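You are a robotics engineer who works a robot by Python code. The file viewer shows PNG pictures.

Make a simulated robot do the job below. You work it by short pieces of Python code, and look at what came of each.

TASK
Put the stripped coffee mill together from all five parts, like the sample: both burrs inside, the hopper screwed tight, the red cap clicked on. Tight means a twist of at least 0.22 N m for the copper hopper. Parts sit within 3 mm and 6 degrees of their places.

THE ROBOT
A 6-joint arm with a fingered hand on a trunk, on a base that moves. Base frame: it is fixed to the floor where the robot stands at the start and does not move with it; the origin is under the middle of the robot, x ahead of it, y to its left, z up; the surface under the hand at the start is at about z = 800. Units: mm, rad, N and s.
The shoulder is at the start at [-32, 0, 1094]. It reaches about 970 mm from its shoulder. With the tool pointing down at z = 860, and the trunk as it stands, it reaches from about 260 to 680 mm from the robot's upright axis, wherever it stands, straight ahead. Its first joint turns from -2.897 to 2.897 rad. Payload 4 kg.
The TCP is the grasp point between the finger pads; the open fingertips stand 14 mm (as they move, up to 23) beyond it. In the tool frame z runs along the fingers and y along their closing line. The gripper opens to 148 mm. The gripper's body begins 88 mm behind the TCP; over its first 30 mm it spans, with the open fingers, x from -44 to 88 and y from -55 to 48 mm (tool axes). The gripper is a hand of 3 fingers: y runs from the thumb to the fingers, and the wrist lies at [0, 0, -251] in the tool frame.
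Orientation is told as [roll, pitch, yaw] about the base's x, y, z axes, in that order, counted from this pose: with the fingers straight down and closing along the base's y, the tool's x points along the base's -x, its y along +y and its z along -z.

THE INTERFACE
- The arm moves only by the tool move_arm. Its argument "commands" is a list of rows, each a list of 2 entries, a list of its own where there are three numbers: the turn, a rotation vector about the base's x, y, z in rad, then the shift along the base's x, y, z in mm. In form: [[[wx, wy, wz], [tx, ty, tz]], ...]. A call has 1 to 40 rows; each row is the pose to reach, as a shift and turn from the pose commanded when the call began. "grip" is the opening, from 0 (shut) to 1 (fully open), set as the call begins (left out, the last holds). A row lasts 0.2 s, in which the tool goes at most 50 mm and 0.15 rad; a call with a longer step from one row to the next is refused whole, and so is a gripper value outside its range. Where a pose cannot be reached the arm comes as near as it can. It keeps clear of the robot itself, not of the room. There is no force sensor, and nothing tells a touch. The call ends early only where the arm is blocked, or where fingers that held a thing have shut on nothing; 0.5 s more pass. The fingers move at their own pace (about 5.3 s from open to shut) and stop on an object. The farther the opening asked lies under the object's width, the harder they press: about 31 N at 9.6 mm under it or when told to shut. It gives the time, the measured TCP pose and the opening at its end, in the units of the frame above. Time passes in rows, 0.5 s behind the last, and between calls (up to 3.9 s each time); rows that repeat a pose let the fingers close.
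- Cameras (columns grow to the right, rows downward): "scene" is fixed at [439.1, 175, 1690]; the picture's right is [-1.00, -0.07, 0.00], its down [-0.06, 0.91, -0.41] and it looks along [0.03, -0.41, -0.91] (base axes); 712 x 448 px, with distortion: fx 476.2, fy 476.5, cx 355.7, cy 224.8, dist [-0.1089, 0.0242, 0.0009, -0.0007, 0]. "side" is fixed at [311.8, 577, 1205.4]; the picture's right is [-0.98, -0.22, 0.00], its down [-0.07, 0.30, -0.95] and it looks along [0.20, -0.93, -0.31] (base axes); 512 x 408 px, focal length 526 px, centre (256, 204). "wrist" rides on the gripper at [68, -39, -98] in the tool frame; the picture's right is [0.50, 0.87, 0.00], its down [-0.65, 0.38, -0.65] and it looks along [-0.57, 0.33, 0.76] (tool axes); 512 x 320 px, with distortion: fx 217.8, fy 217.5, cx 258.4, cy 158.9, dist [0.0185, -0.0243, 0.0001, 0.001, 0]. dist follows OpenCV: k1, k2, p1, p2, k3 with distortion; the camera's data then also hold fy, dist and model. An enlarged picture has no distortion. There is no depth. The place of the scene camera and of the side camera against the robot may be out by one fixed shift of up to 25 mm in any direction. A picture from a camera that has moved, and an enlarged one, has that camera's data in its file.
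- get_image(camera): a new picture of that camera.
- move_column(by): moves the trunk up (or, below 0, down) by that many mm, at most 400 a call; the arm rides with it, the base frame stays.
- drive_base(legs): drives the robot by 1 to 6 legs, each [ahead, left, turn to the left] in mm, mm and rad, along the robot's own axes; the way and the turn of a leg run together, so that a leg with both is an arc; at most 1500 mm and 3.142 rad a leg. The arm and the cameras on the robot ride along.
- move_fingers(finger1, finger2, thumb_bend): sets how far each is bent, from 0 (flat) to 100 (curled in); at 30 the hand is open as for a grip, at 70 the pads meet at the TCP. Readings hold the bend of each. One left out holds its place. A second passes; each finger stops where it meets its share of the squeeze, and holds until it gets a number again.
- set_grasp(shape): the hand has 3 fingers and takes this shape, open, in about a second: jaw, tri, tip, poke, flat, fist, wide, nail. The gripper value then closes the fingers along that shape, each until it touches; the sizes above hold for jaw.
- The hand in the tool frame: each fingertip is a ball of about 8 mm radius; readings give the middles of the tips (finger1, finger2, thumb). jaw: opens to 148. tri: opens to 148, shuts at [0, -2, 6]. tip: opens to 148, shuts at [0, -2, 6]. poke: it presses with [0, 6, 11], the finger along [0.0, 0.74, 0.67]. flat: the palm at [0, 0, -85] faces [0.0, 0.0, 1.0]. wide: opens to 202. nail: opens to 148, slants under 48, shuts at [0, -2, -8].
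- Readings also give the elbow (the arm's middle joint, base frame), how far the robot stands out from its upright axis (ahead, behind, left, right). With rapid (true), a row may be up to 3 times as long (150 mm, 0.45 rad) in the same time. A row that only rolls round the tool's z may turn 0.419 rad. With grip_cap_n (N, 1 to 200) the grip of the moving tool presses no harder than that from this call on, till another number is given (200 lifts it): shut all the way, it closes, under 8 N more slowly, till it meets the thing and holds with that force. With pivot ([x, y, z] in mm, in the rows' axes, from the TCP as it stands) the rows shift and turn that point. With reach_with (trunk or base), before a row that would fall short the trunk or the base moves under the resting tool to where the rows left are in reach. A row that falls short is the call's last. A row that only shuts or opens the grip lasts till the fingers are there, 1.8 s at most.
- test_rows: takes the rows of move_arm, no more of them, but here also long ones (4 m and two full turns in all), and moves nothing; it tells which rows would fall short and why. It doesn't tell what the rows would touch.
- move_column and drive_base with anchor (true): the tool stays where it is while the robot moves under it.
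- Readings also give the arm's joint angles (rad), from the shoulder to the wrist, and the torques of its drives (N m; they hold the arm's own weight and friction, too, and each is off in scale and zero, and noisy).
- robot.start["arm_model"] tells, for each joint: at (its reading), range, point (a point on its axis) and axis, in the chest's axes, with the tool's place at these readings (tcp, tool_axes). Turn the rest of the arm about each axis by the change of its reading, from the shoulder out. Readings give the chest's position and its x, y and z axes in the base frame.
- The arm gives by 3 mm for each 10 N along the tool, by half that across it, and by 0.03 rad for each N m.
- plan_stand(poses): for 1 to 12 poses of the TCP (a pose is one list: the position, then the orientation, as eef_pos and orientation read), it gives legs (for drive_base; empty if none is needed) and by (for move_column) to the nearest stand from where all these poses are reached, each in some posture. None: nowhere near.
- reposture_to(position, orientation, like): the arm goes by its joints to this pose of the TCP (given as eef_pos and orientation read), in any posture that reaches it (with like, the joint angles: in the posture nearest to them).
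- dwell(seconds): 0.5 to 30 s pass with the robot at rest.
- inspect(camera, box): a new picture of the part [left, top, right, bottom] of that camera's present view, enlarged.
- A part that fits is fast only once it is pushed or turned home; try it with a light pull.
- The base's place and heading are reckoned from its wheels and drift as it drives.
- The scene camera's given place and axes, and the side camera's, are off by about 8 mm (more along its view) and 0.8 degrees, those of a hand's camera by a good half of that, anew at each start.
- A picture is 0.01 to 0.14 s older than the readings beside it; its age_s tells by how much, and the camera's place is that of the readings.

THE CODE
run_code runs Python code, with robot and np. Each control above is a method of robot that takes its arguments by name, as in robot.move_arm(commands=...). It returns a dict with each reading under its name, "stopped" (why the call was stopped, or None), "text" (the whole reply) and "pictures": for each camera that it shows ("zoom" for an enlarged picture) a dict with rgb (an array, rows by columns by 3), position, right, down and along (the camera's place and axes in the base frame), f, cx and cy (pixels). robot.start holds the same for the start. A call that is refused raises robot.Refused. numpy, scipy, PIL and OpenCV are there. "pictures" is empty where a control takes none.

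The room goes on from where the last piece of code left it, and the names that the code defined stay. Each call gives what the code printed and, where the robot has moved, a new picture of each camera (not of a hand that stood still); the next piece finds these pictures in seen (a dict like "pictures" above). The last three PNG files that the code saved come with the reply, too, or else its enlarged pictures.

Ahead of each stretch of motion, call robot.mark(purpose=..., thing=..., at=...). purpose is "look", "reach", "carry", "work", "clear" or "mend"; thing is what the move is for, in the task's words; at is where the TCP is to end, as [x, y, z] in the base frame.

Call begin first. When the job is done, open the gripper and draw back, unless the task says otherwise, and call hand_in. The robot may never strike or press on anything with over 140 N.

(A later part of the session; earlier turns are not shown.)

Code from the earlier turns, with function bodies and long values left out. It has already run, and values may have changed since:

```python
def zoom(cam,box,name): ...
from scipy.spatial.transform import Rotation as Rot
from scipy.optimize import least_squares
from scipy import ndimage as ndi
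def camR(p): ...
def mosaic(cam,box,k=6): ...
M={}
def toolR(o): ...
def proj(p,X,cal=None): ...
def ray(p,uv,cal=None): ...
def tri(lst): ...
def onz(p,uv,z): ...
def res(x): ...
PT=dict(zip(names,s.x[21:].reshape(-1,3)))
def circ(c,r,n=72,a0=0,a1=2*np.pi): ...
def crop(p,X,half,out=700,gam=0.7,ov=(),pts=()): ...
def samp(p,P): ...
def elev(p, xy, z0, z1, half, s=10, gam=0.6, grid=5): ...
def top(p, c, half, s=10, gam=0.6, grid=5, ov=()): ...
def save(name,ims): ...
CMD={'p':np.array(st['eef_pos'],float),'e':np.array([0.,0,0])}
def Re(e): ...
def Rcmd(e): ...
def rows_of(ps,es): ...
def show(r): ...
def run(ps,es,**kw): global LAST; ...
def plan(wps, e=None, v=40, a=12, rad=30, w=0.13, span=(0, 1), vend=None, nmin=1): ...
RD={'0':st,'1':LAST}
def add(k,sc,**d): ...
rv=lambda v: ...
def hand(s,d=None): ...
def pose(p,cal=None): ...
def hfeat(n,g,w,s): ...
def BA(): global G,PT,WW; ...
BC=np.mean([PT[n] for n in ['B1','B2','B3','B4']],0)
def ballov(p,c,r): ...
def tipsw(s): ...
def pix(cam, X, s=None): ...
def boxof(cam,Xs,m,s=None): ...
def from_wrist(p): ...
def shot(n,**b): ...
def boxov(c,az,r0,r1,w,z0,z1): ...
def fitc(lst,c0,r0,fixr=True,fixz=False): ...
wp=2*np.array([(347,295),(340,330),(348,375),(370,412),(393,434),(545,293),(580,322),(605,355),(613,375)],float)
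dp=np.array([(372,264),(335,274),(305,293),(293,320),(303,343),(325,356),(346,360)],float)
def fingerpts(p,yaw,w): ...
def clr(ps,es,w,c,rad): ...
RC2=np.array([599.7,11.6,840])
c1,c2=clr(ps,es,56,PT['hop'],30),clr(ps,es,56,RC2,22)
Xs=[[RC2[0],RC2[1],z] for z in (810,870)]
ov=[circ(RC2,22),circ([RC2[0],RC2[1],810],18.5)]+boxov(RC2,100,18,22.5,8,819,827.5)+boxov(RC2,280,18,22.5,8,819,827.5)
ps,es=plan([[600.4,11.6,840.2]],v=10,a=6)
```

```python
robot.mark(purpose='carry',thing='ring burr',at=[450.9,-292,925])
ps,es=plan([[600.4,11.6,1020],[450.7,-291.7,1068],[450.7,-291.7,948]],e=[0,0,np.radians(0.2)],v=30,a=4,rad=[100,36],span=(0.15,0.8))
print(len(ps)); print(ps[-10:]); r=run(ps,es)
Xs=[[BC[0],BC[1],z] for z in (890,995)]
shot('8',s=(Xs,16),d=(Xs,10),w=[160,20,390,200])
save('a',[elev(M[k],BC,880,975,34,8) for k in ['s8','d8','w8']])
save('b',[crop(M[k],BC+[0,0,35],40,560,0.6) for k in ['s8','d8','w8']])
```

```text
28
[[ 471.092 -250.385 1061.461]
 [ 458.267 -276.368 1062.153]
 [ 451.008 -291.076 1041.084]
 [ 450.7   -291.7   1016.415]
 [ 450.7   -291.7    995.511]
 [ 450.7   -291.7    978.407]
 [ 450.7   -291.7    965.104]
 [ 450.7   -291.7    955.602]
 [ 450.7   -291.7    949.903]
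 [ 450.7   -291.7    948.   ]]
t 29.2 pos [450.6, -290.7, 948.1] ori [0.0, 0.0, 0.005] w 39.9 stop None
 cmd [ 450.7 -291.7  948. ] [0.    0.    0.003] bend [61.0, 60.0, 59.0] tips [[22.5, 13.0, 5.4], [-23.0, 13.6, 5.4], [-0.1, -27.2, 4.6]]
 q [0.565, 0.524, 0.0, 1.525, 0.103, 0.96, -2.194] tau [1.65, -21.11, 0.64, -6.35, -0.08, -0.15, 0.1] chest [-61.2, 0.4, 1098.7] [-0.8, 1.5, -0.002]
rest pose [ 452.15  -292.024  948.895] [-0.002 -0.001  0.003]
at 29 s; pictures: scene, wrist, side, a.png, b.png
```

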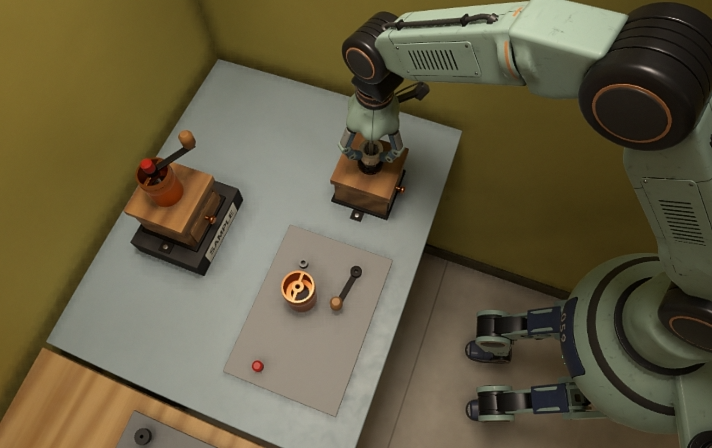

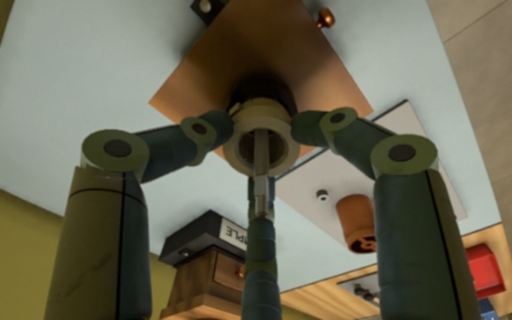

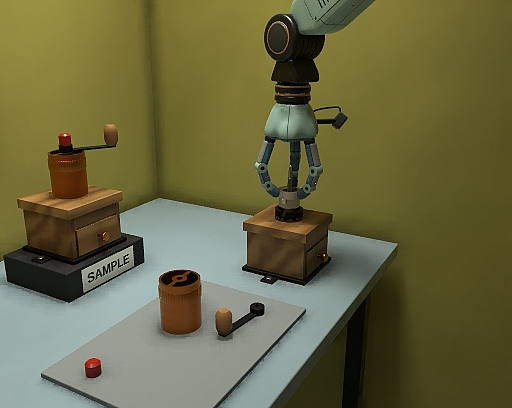

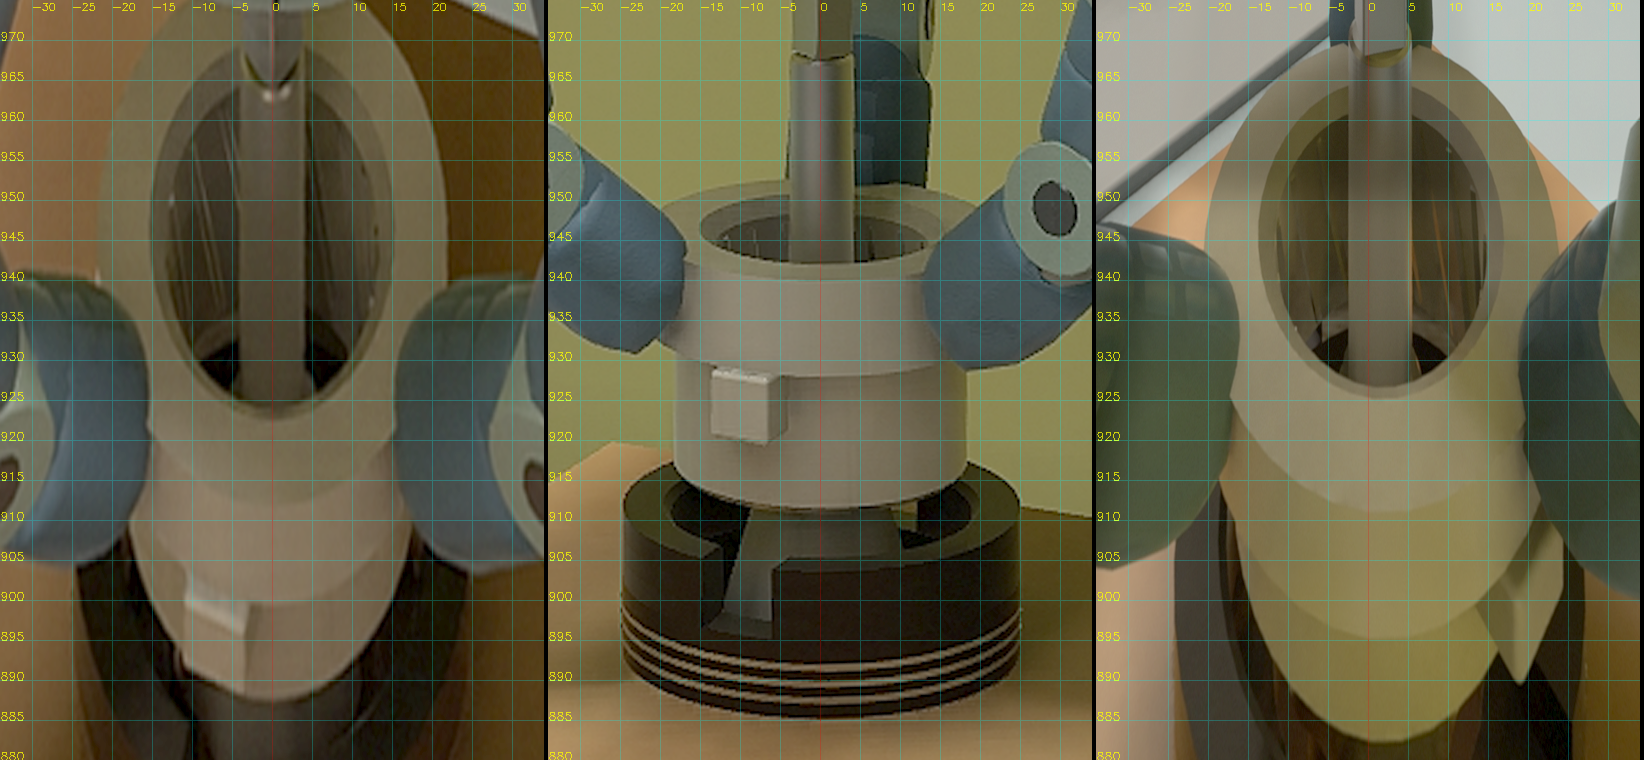

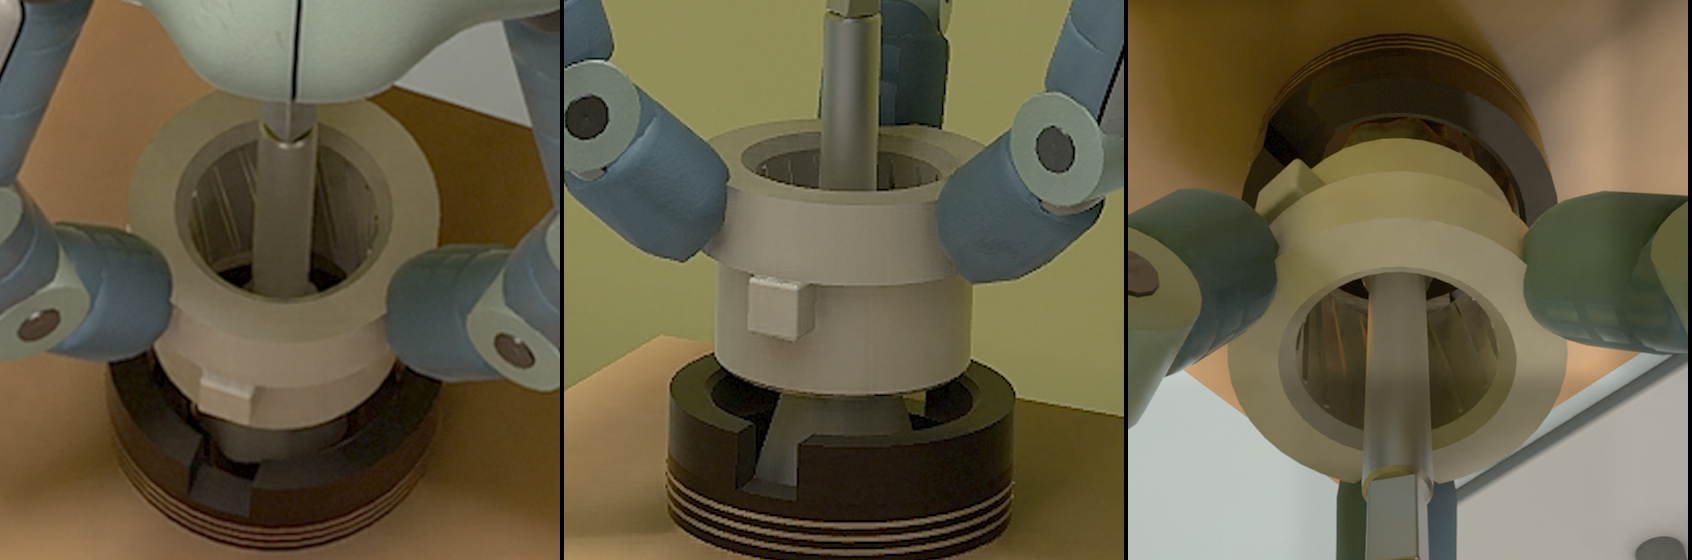

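```python
ps,es=plan([[450.55,-291.6,923.6]],v=5,a=2.5)
print(len(ps)); r=run(ps,es)
shot('9',s=(Xs,16),d=(Xs,10),w=[180,60,350,200])
save('a',[elev(M[k],BC,880,975,34,7) for k in ['s9','d9','w9']])
```

```text
7
t 30.8 pos [450.1, -291.0, 926.1] ori [-0.002, -0.003, 0.005] w 40.1 stop None
 cmd [ 450.55 -291.6   923.6 ] [0.    0.    0.003] bend [61.0, 60.0, 59.0] tips [[22.5, 13.0, 5.4], [-23.0, 13.6, 5.4], [0.4, -26.3, 5.3]]
 q [0.562, 0.553, 0.0, 1.546, 0.106, 0.908, -2.196] tau [0.98, -18.12, 0.62, -5.63, -0.06, -0.13, 0.13] chest [-61.5, 0.6, 1098.8] [-0.8, 1.5, -0.002]
rest pose [ 450.357 -291.579  925.089] [-0.002 -0.002  0.005]
at 31 s; pictures: scene, wrist, side, a.png
```

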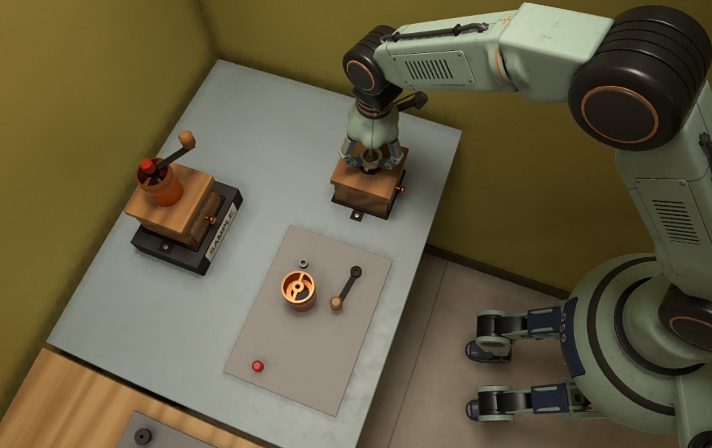

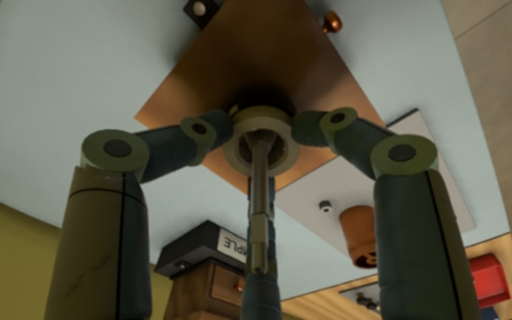

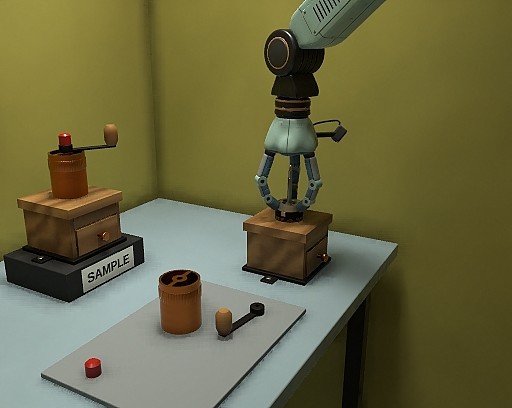

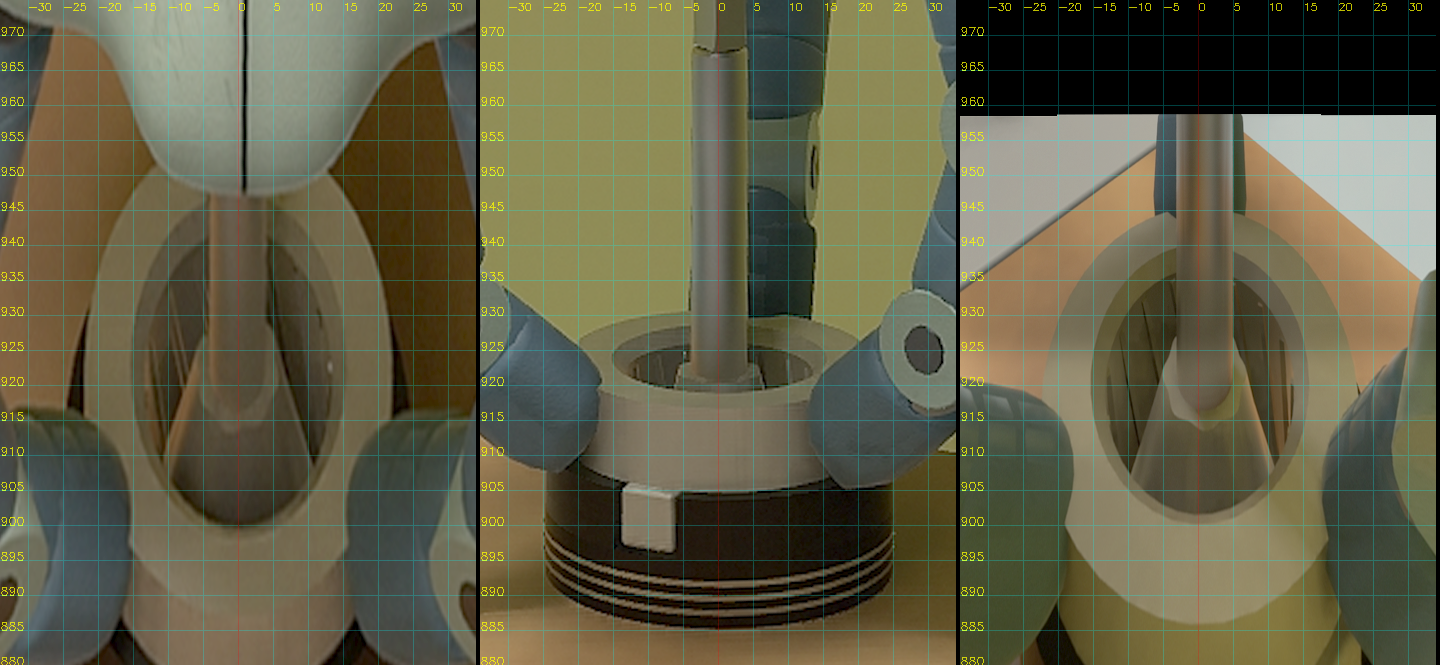

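```python
robot.mark(purpose='clear',thing='ring burr',at=[450.6,-291.6,1010])
r=run([CMD['p']],[CMD['e']],grip=0.35)
HC=PT['hop'].copy()
robot.mark(purpose='reach',thing='copper hopper',at=[563.8,-43.3,868])
ps,es=plan([[450.55,-291.6,1040],[564.0,-43.3,975],[564.0,-43.3,903]],e=[0,0,np.radians(35)],v=30,a=5,rad=[36,55],span=(0.15,0.85))
print(len(ps),clr(ps,es,56,[BC[0],BC[1],991],4).min()); r=run(ps,es,grip=0.5)
Xh=[[HC[0],HC[1],z] for z in (850,910)]
shot('10',s=(Xh,25),d=(Xh,35),w=[170,40,360,200])
Rt,t=hand('10')
save('a',[crop(M[k],HC,58,540,0.7,ov=[circ(HC,29)]+[ballov(M[k],c,8) for c in tipsw('10')]) for k in ['s10','d10','w10']])
```

```text
t 31.9 pos [450.6, -291.5, 923.1] ori [-0.002, -0.002, 0.005] w 52.0 stop None
 cmd [ 450.55 -291.6   923.6 ] [0.    0.    0.003] bend [57.0, 56.0, 56.0] tips [[29.0, 17.2, 6.1], [-28.9, 17.0, 6.6], [-0.2, -33.3, 4.8]]
 q [0.56, 0.555, 0.0, 1.546, 0.106, 0.906, -2.196] tau [1.77, -21.3, 0.61, -6.16, -0.07, -0.07, 0.08] chest [-61.3, 0.4, 1098.7] [-0.8, 1.5, -0.002]
21 22.1
t 36.4 pos [565.1, -43.1, 903.2] ori [-0.003, 0.001, 0.611] w 74.3 stop None
 cmd [564.  -43.3 903. ] [0.    0.    0.611] bend [50.0, 50.0, 50.0] tips [[39.2, 22.4, 6.0], [-39.7, 22.1, 6.0], [0.2, -45.5, 5.7]]
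 q [0.073, 0.646, 0.0, 1.398, 0.01, 0.939, -2.26] tau [0.45, -23.21, 0.62, -6.29, -0.07, -0.15, 0.07] chest [-61.2, 0.4, 1098.7] [-0.8, 1.5, -0.002]
rest pose [563.844 -44.688 902.538] [-0.002 -0.     0.611]
at 36 s; pictures: scene, wrist, side, a.png
```

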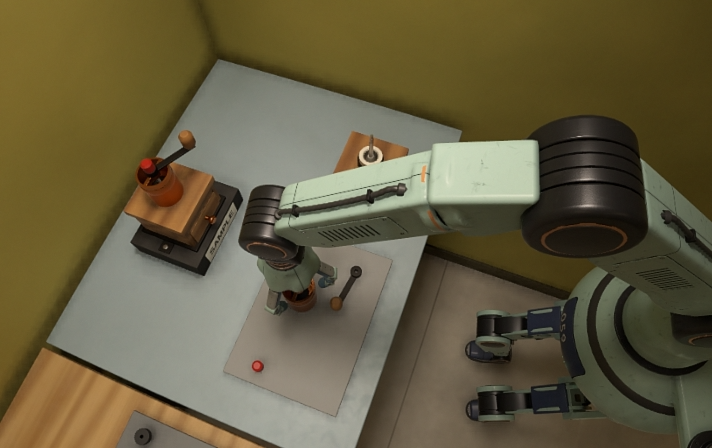

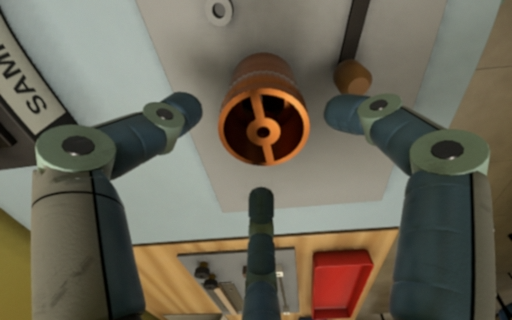

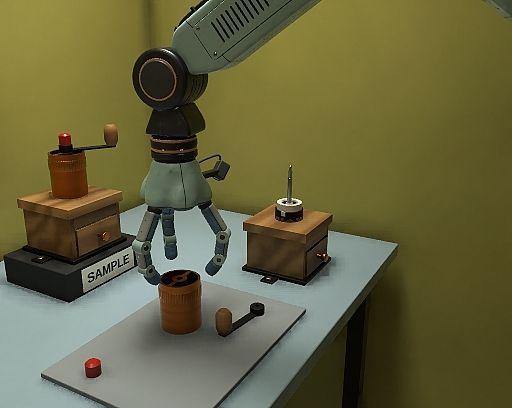

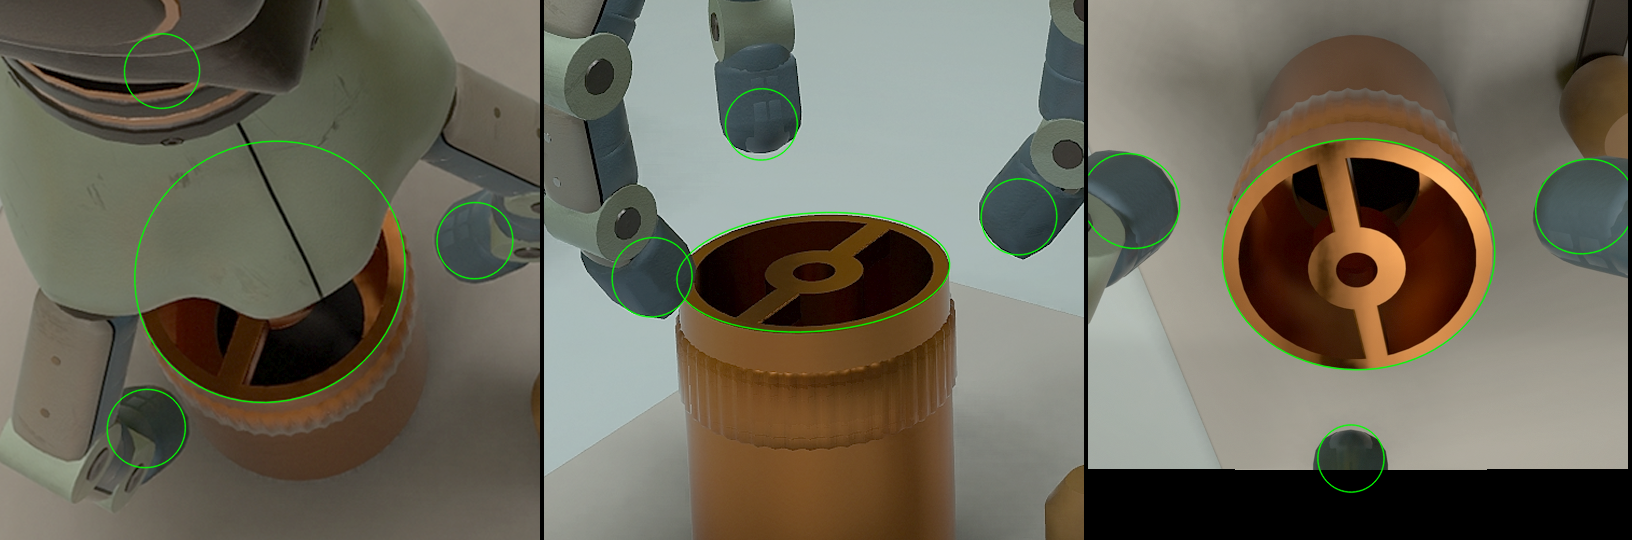

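```python
ps,es=plan([[563.7,-42.7,867.0]],v=12,a=6)
r=run(ps,es,grip=0.47)
r=run([CMD['p']],[CMD['e']],grip=0.0,grip_cap_n=200)
assert 52<r['width']<62
robot.mark(purpose='carry',thing='copper hopper',at=[450.9,-292,958])
ps,es=plan([[563.7,-42.7,1065],[450.6,-291.8,1094],[450.6,-291.8,997]],v=28,a=4,rad=[120,30])
print(len(ps)); print(ps[-11:]); r=run(ps,es)
Xs=[[BC[0],BC[1],z] for z in (890,1020)]
shot('11',s=(Xs,20),d=(Xs,10),w=[160,20,390,230])
save('a',[elev(M[k],BC,880,1030,36,7) for k in ['s11','d11','w11']])
save('b',[crop(M[k],BC+[0,0,90],50,560,0.6) for k in ['s11','d11','w11']])
```

```text
t 37.9 pos [563.9, -42.3, 866.5] ori [-0.003, 0.001, 0.611] w 69.7 stop None
 cmd [563.7 -42.7 867. ] [0.    0.    0.611] bend [52.0, 51.0, 51.0] tips [[36.4, 20.4, 6.4], [-37.1, 21.3, 6.4], [-0.4, -42.1, 5.7]]
 q [0.072, 0.696, 0.0, 1.415, 0.01, 0.871, -2.258] tau [0.54, -23.27, 0.64, -5.99, -0.07, -0.15, 0.08] chest [-61.3, 0.4, 1098.7] [-0.8, 1.5, -0.002]
t 39.2 pos [563.9, -42.4, 866.2] ori [-0.003, 0.001, 0.611] w 53.3 stop None
 cmd [563.7 -42.7 867. ] [0.    0.    0.611] bend [57.0, 56.0, 56.0] tips [[27.0, 16.5, 4.5], [-28.9, 16.6, 5.7], [0.3, -32.3, 5.4]]
 q [0.072, 0.696, 0.0, 1.415, 0.01, 0.869, -2.258] tau [0.24, -23.23, 0.6, -6.64, -0.1, -0.11, 0.11] chest [-61.1, 0.4, 1098.7] [-0.8, 1.5, -0.002]
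26
[[ 488.485 -208.359 1084.286]
 [ 477.203 -233.208 1087.179]
 [ 465.921 -258.057 1090.072]
 [ 454.849 -282.441 1087.775]
 [ 450.624 -291.747 1066.164]
 [ 450.6   -291.8   1045.031]
 [ 450.6   -291.8   1027.74 ]
 [ 450.6   -291.8   1014.291]
 [ 450.6   -291.8   1004.685]
 [ 450.6   -291.8    998.923]
 [ 450.6   -291.8    997.   ]]
t 44.8 pos [451.5, -291.3, 998.0] ori [-0.002, 0.001, 0.61] w 53.1 stop None
 cmd [ 450.6 -291.8  997. ] [0.    0.    0.611] bend [57.0, 56.0, 56.0] tips [[27.7, 17.2, 5.5], [-30.6, 17.6, 4.4], [0.3, -32.3, 5.4]]
 q [0.572, 0.466, 0.0, 1.473, 0.098, 1.072, -2.794] tau [1.26, -20.78, 0.67, -6.99, -0.06, -0.15, 0.14] chest [-61.2, 0.3, 1098.7] [-0.8, 1.5, -0.002]
rest pose [ 451.141 -292.187  997.275] [-0.     0.     0.611]
at 45 s; pictures: scene, wrist, side, a.png, b.png
```

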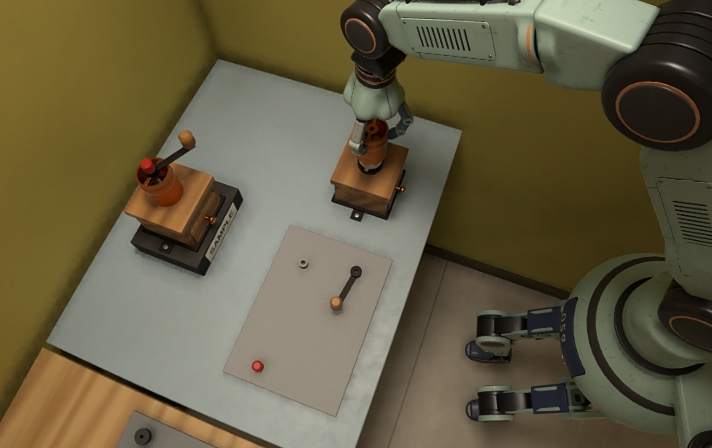

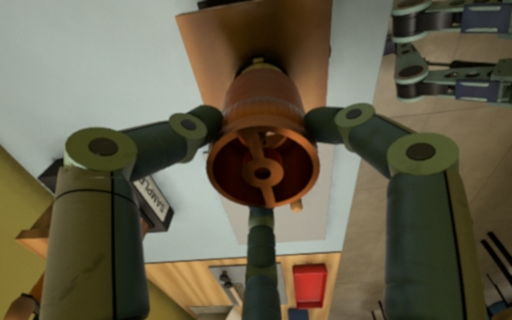

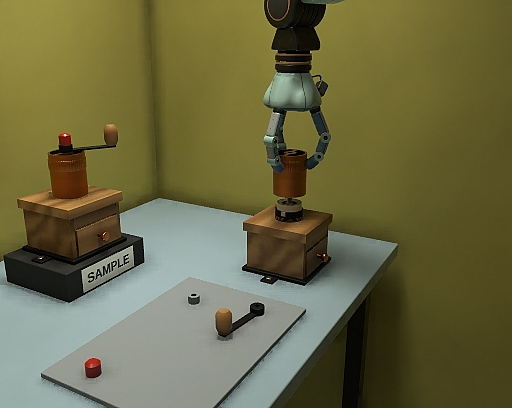

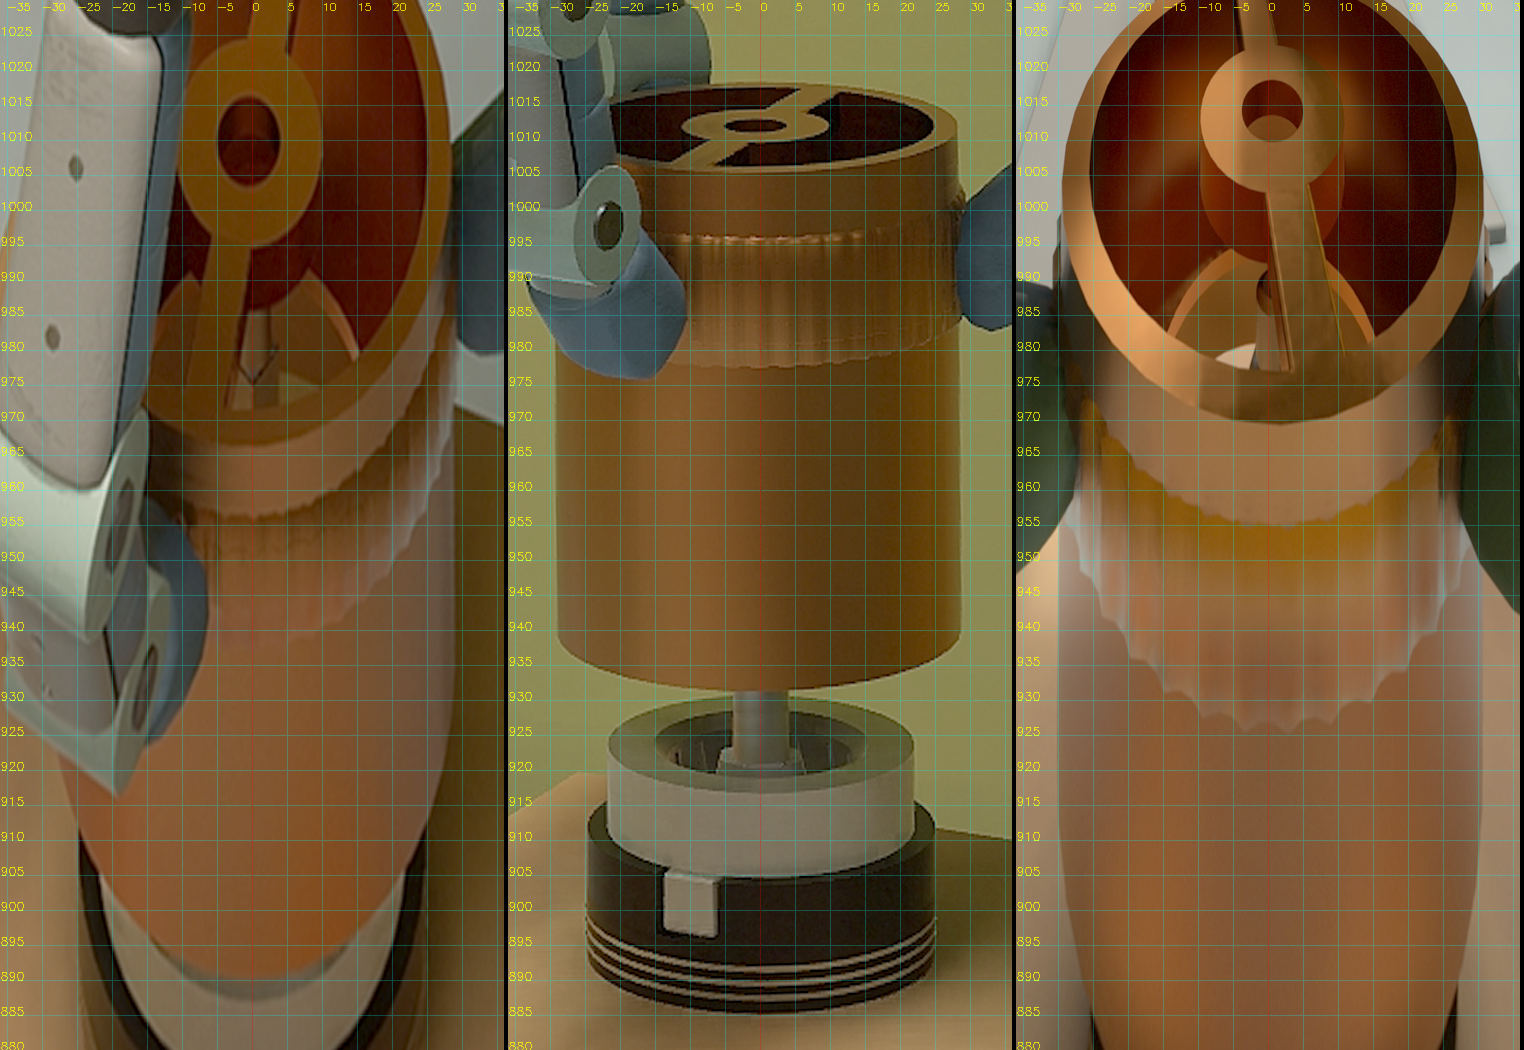

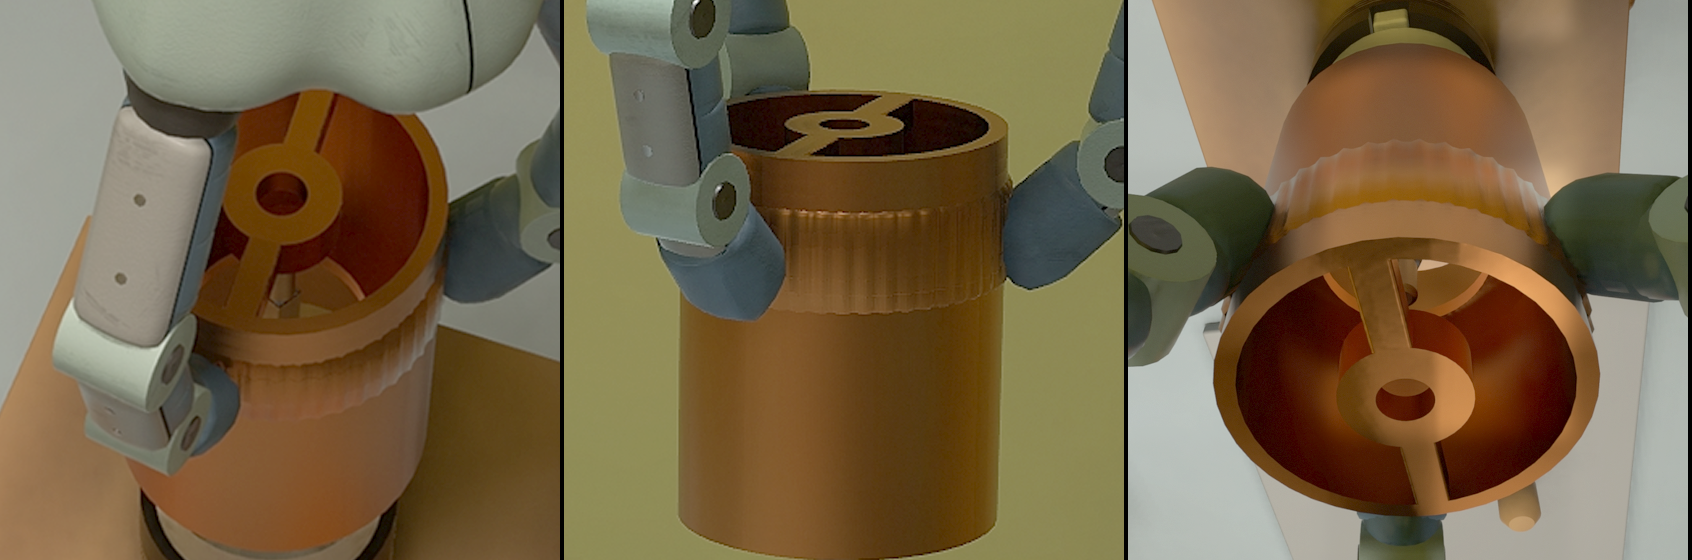

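```python
def edgepts(p,P,win=1.2,thr=3):
    # strongest edge along the normal of a projected curve, within win mm
    R,C=pose(p); k=p['f']/np.linalg.norm(C-P.mean(0)); q=proj(p,P); t=np.gradient(q,axis=0); t/=np.linalg.norm(t,axis=1)[:,None]; n=np.c_[-t[:,1],t[:,0]]
    s=np.arange(-win*k,win*k,0.25); im=ndi.gaussian_filter((255*(p['rgb']/255.)**0.6).astype(np.float32),(0.8,0.8,0)); out=[]
    for a,b,tt in zip(q,n,t):
        v=0
        for o in (-1.5,0,1.5):
            xy=a+o*tt+s[:,None]*b-0.5; v=v+np.stack([ndi.map_coordinates(im[...,c],[xy[:,1],xy[:,0]],order=1) for c in range(3)],1)/3
        g=ndi.gaussian_filter1d(np.linalg.norm(np.gradient(v,0.25,axis=0),axis=1),2); i=np.argmax(g)
        if g[i]>thr and 1<i<len(s)-2: out.append(a+s[i]*b)
    return np.array(out).reshape(-1,2)
def autoc(views,c,r,win=1.2,**kw):
    for w in (win,0.7):
        lst=[(M[k],edgepts(M[k],circ(c,r,24,np.radians(a0),np.radians(a1)),w)) for k,a0,a1 in views]
        x,e=fitc(lst,list(c),r,**kw); c=x[:3]; r=x[3]
    return x,round(e,2),[len(l[1]) for l in lst]
print('hole',autoc([('s11',0,360),('d11',0,360)],[451.3,-290.5,1012.4],4.5,fixr=False))
print('boss',autoc([('s11',100,230),('s11',280,360),('d11',100,230),('d11',280,410)],[451.3,-290.5,1012.4],10.5,fixr=False))
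print('bottom',autoc([('s11',50,140),('d11',15,185)],[451.0,-291.1,940],29,fixr=False))
print('ring top',autoc([('d11',-50,20),('d11',180,250),('d11',30,170),('s11',70,115)],[450.8,-292,923.7],22,fixr=True))
print('socket',autoc([('s0',170,235),('s0',275,370),('d0',195,235),('d0',275,365)],[450.8,-292,911.7],25,fixr=False))
def sq(c,az,z,a=2.8): return np.array([[c[0]+a*1.414*np.cos(t),c[1]+a*1.414*np.sin(t),z] for t in np.radians(az+45+90*np.arange(5))])
ov=[sq(BC,44,980.7),circ([BC[0],BC[1],990.7],1.5)]
save('a',[crop(M[k],BC+[0,0,90],14,450,0.5,ov=ov) for k in ['s4','s11','w11']])
```

```text
hole (array([ 451.297, -290.146, 1012.397,    4.424]), np.float64(0.05), [25, 25])
boss (array([ 451.23 , -290.154, 1012.394,   10.451]), np.float64(0.1), [25, 16, 25, 25])
bottom (array([ 450.938, -290.326,  940.625,   28.709]), np.float64(0.11), [22, 25])
ring top (array([ 450.695, -291.906,  923.842,   22.   ]), np.float64(0.08), [25, 25, 25, 25])
socket (array([ 450.806, -292.116,  912.032,   24.797]), np.float64(0.05), [25, 25, 25, 25])
at 45 s; pictures: a.png
```

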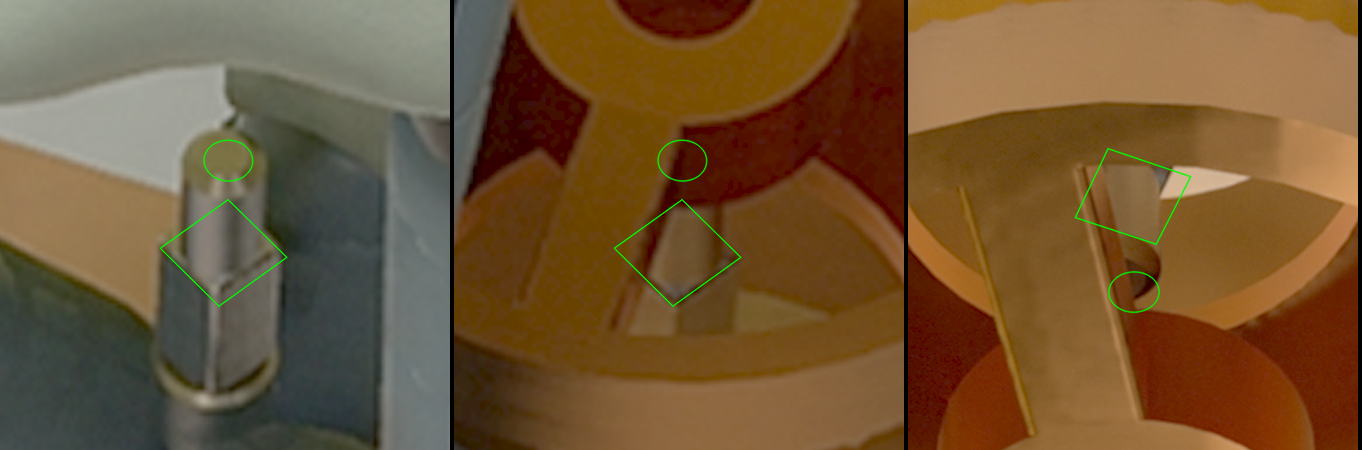

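```python
SC=(PT['S2']+PT['S4'])/2; print(SC)
print('sample top',autoc([('s0',-20,60),('s0',60,170),('d0',20,120),('d0',120,170)],[805.2,-179,1018],28.8,win=1.0))
print('sample bottom',autoc([('s0',90,200),('d0',50,200)],[805.2,-179,946],28.8,win=1.0))
ps,es=plan([[450.3,-293.5,990],[450.3,-293.5,954.5]],v=6,a=2.5,rad=4)
print(len(ps)); r=run(ps,es)
Xs=[[BC[0],BC[1],z] for z in (890,995)]
shot('12',s=(Xs,16),d=(Xs,6),w=[190,110,340,270])
save('a',[elev(M[k],BC,880,1000,36,7) for k in ['s12','d12','w12']])
```

```text
[ 805.318 -178.456  943.894]
sample top (array([ 805.662, -179.168, 1018.014,   28.8  ]), np.float64(0.16), [24, 25, 17, 2])
sample bottom (array([ 804.983, -178.02 ,  946.635,   28.8  ]), np.float64(0.1), [25, 25])
10
t 47.0 pos [451.4, -293.7, 958.2] ori [-0.002, -0.005, 0.61] w 53.3 stop None
 cmd [ 450.3 -293.5  954.5] [0.    0.    0.611] bend [57.0, 56.0, 56.0] tips [[27.2, 17.2, 5.6], [-30.6, 17.6, 4.4], [0.3, -32.3, 5.4]]
 q [0.571, 0.513, 0.0, 1.517, 0.105, 0.977, -2.805] tau [2.22, -17.93, 0.67, -4.22, -0.19, 0.33, 0.06] chest [-61.4, 0.5, 1098.8] [-0.8, 1.5, -0.002]
rest pose [ 451.067 -294.119  956.626] [-0.003 -0.002  0.609]
at 47 s; pictures: scene, wrist, side, a.png
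```

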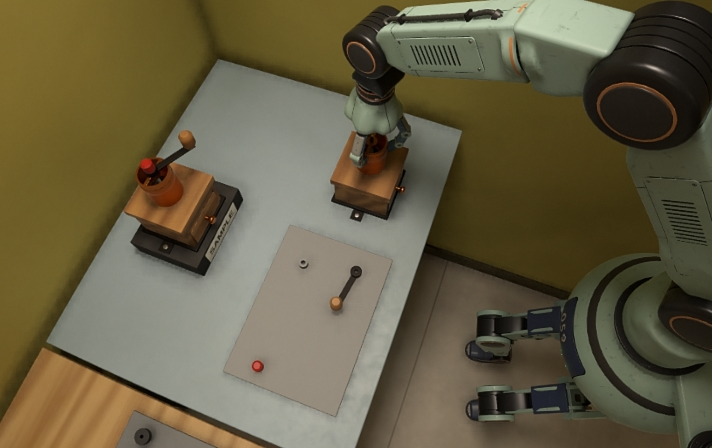

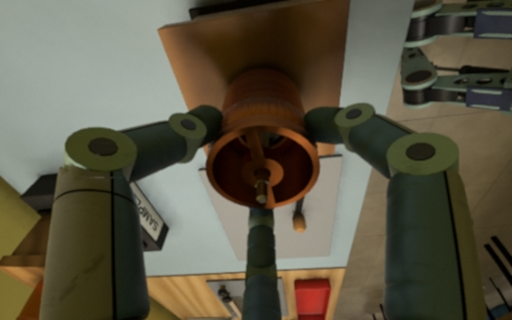

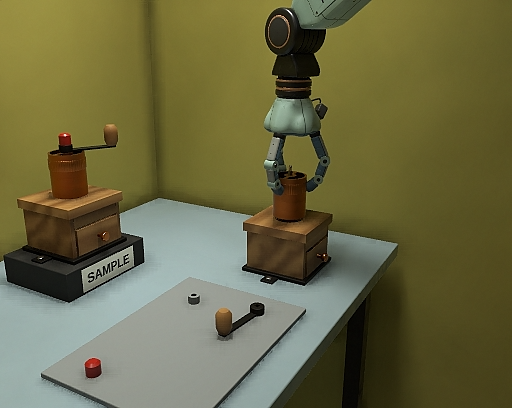

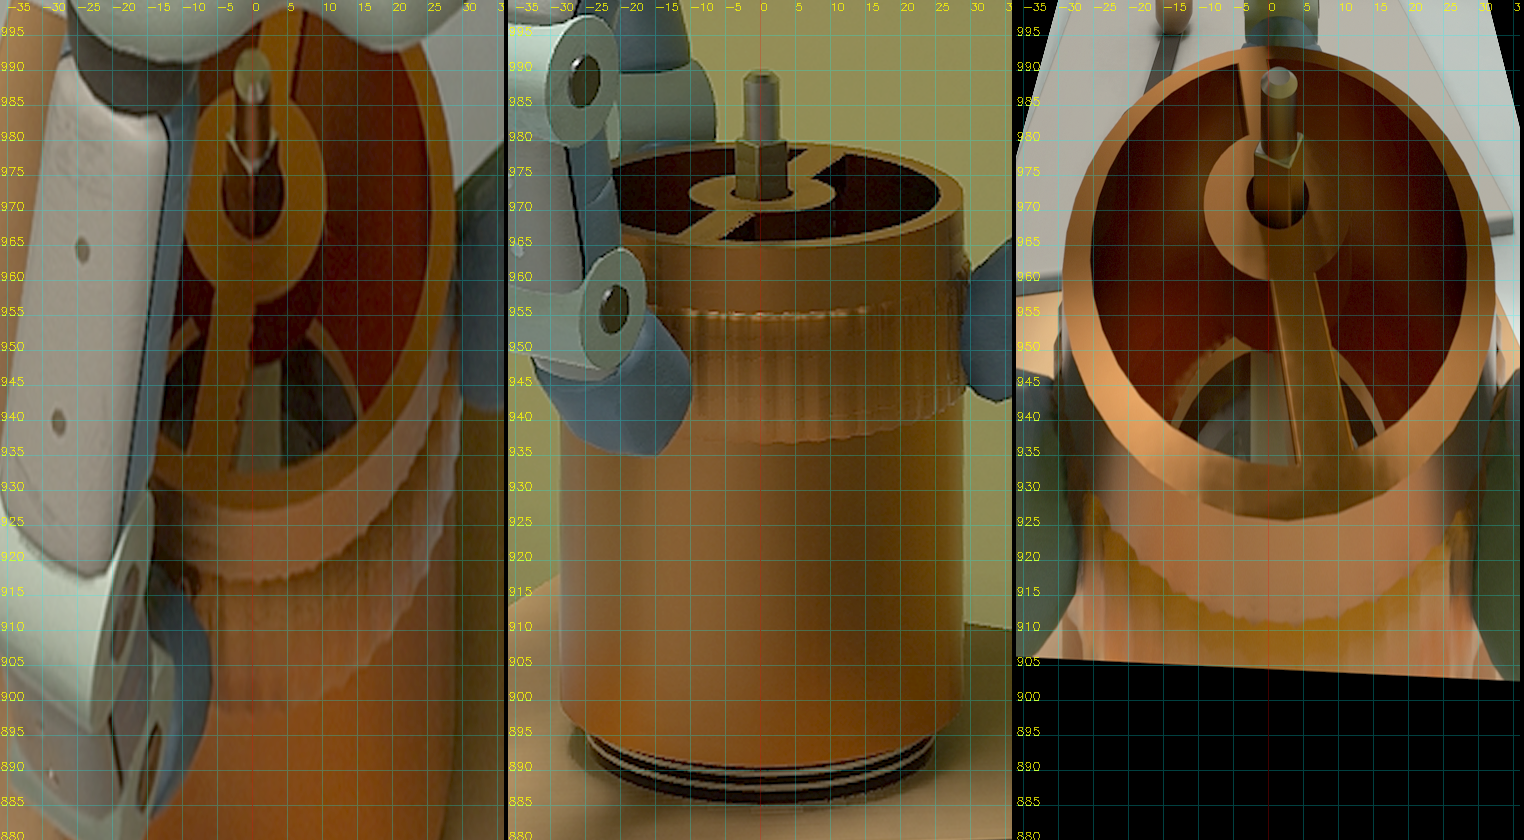

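```python
AX=np.array([450.7,-292.0]); OFF=CMD['p'][:2]-AX; Y0=CMD['e'][2]
def screw(deg,dz,w=0.3,**kw):
    th=np.radians(deg); n=int(np.ceil(th/w))+2; st_=np.ones(n); st_[0]=st_[-1]=0.33; st_[1]=st_[-2]=0.67; f=np.cumsum(st_)/st_.sum()
    ys=CMD['e'][2]-th*f; zs=CMD['p'][2]+dz*f
    ps=np.array([np.r_[AX+Rot.from_euler('z',y-Y0).as_matrix()[:2,:2]@OFF,z] for y,z in zip(ys,zs)]); es=np.array([[0,0,y] for y in ys])
    return run(ps,es,**kw)
def rows_of(ps,es):
    Ri=Rcmd(CMD['e']).inv(); out=[]
    for p,e in zip(ps,es):
        v=(Rcmd(e)*Ri).as_rotvec()
        if np.allclose(e[:2],0) and np.allclose(CMD['e'][:2],0): v=[0,0,e[2]-CMD['e'][2]]
        out.append([[float(x) for x in v],[float(x) for x in np.array(p)-CMD['p']]])
    return out
robot.mark(purpose='work',thing='copper hopper',at=[450.7,-292,952])
try: r=screw(240,-2.0)
except robot.Refused as ex:
    print(ex); r=screw(240,-2.0,w=0.145)
shot('13',s=(Xs,16),d=(Xs,6),w=[190,110,340,270])
save('a',[elev(M[k],BC,880,1000,36,7) for k in ['s13','d13']]+[top(M['w13'],[BC[0],BC[1],970],40,7)])
```

```text
t 50.6 pos [451.8, -292.5, 954.8] ori [0.001, 0.002, 2.703] w 53.4 stop None
 cmd [ 452.199 -291.596  952.5  ] [ 0.     0.    -3.578] bend [57.0, 56.0, 56.0] tips [[28.1, 16.7, 5.1], [-28.4, 18.1, 4.8], [0.3, -32.3, 5.4]]
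 q [0.564, 0.517, 0.0, 1.513, 0.101, 0.979, 1.393] tau [-0.22, -17.23, 0.72, -3.86, 0.47, 0.15, 0.13] chest [-61.6, 0.3, 1098.7] [-0.8, 1.5, -0.002]
rest pose [ 451.436 -290.693  955.702] [-0.001  0.002  2.705]
at 51 s; pictures: scene, wrist, side, a.png
```

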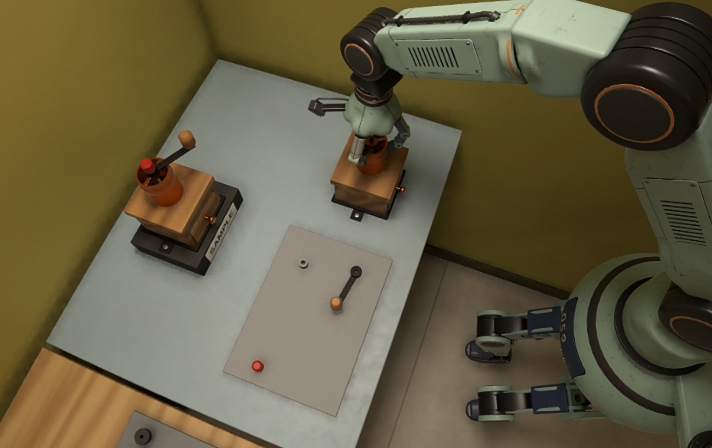

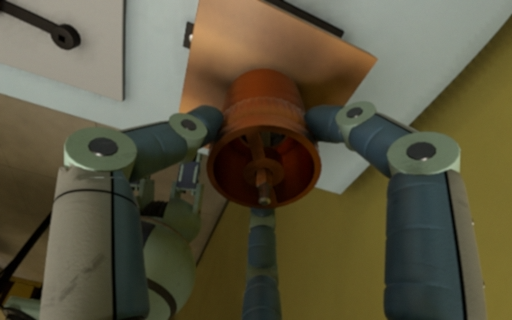

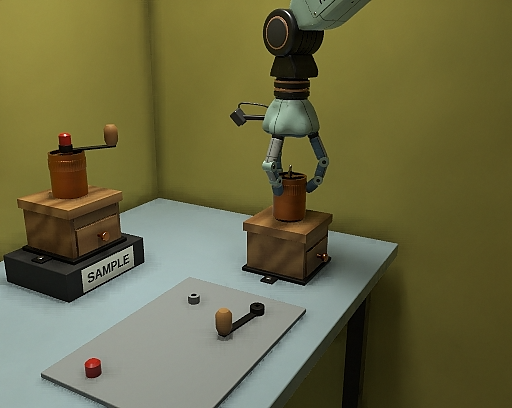

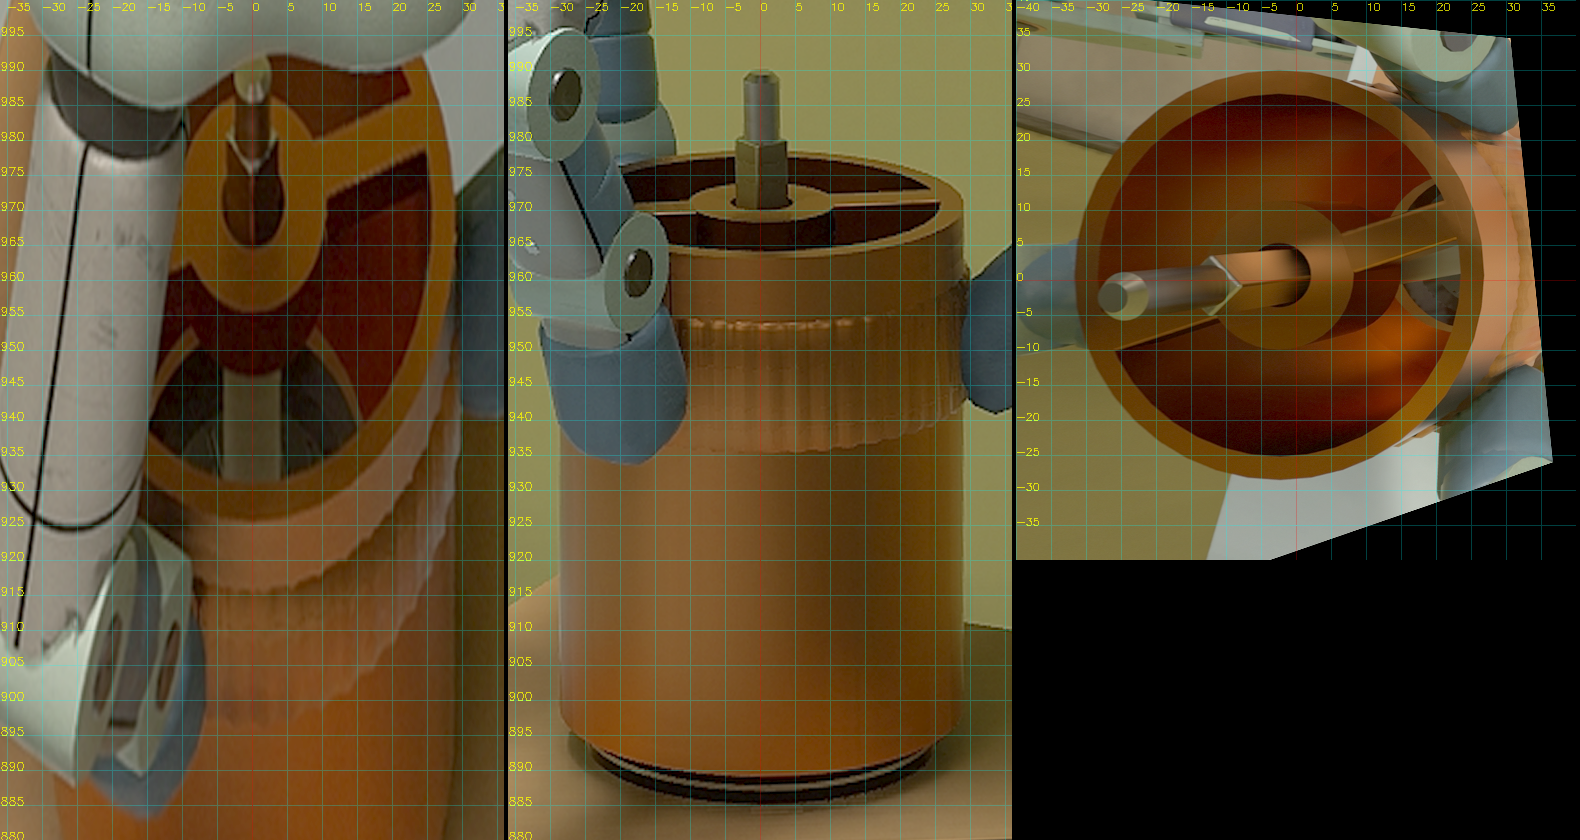

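```python
def hopz(n,z):
    b=autoc([('d'+n,30,170)],[450.8,-292.05,z-72],28.8,win=1.0)[0]
    C=pose(M['d'+n])[1]; d=b[:3]-C; return (C+d*(np.hypot(*(AX-C[:2]))/np.hypot(*d[:2]))).round(2)
r=screw(86,-0.2)
shot('14',s=(Xs,16),d=(Xs,6),w=[190,110,340,220])
print(hopz('12',972.4),hopz('13',971.2),hopz('14',970.7))
save('a',[elev(M[k],BC,880,1000,36,6) for k in ['s14','d14']]+[top(M['w14'],[BC[0],BC[1],970.6],40,7)])
```

```text
t 52.6 pos [452.1, -294.1, 955.4] ori [-0.004, 0.003, 1.208] w 53.4 stop None
 cmd [ 451.207 -293.467  952.3  ] [ 0.     0.    -5.079] bend [57.0, 56.0, 56.0] tips [[28.6, 16.2, 4.8], [-28.4, 18.1, 4.8], [0.3, -32.3, 5.4]]
 q [0.567, 0.517, 0.0, 1.515, 0.101, 0.974, 2.885] tau [1.39, -17.76, 0.63, -5.82, -0.02, -0.18, 0.14] chest [-61.6, 0.6, 1098.7] [-0.8, 1.5, -0.002]
rest pose [ 453.166 -292.707  955.721] [-0.004  0.002  1.21 ]
[ 450.63 -292.01  898.6 ] [ 450.63 -292.01  899.27] [ 450.76 -291.99  898.98]
at 53 s; pictures: scene, wrist, side, a.png
```

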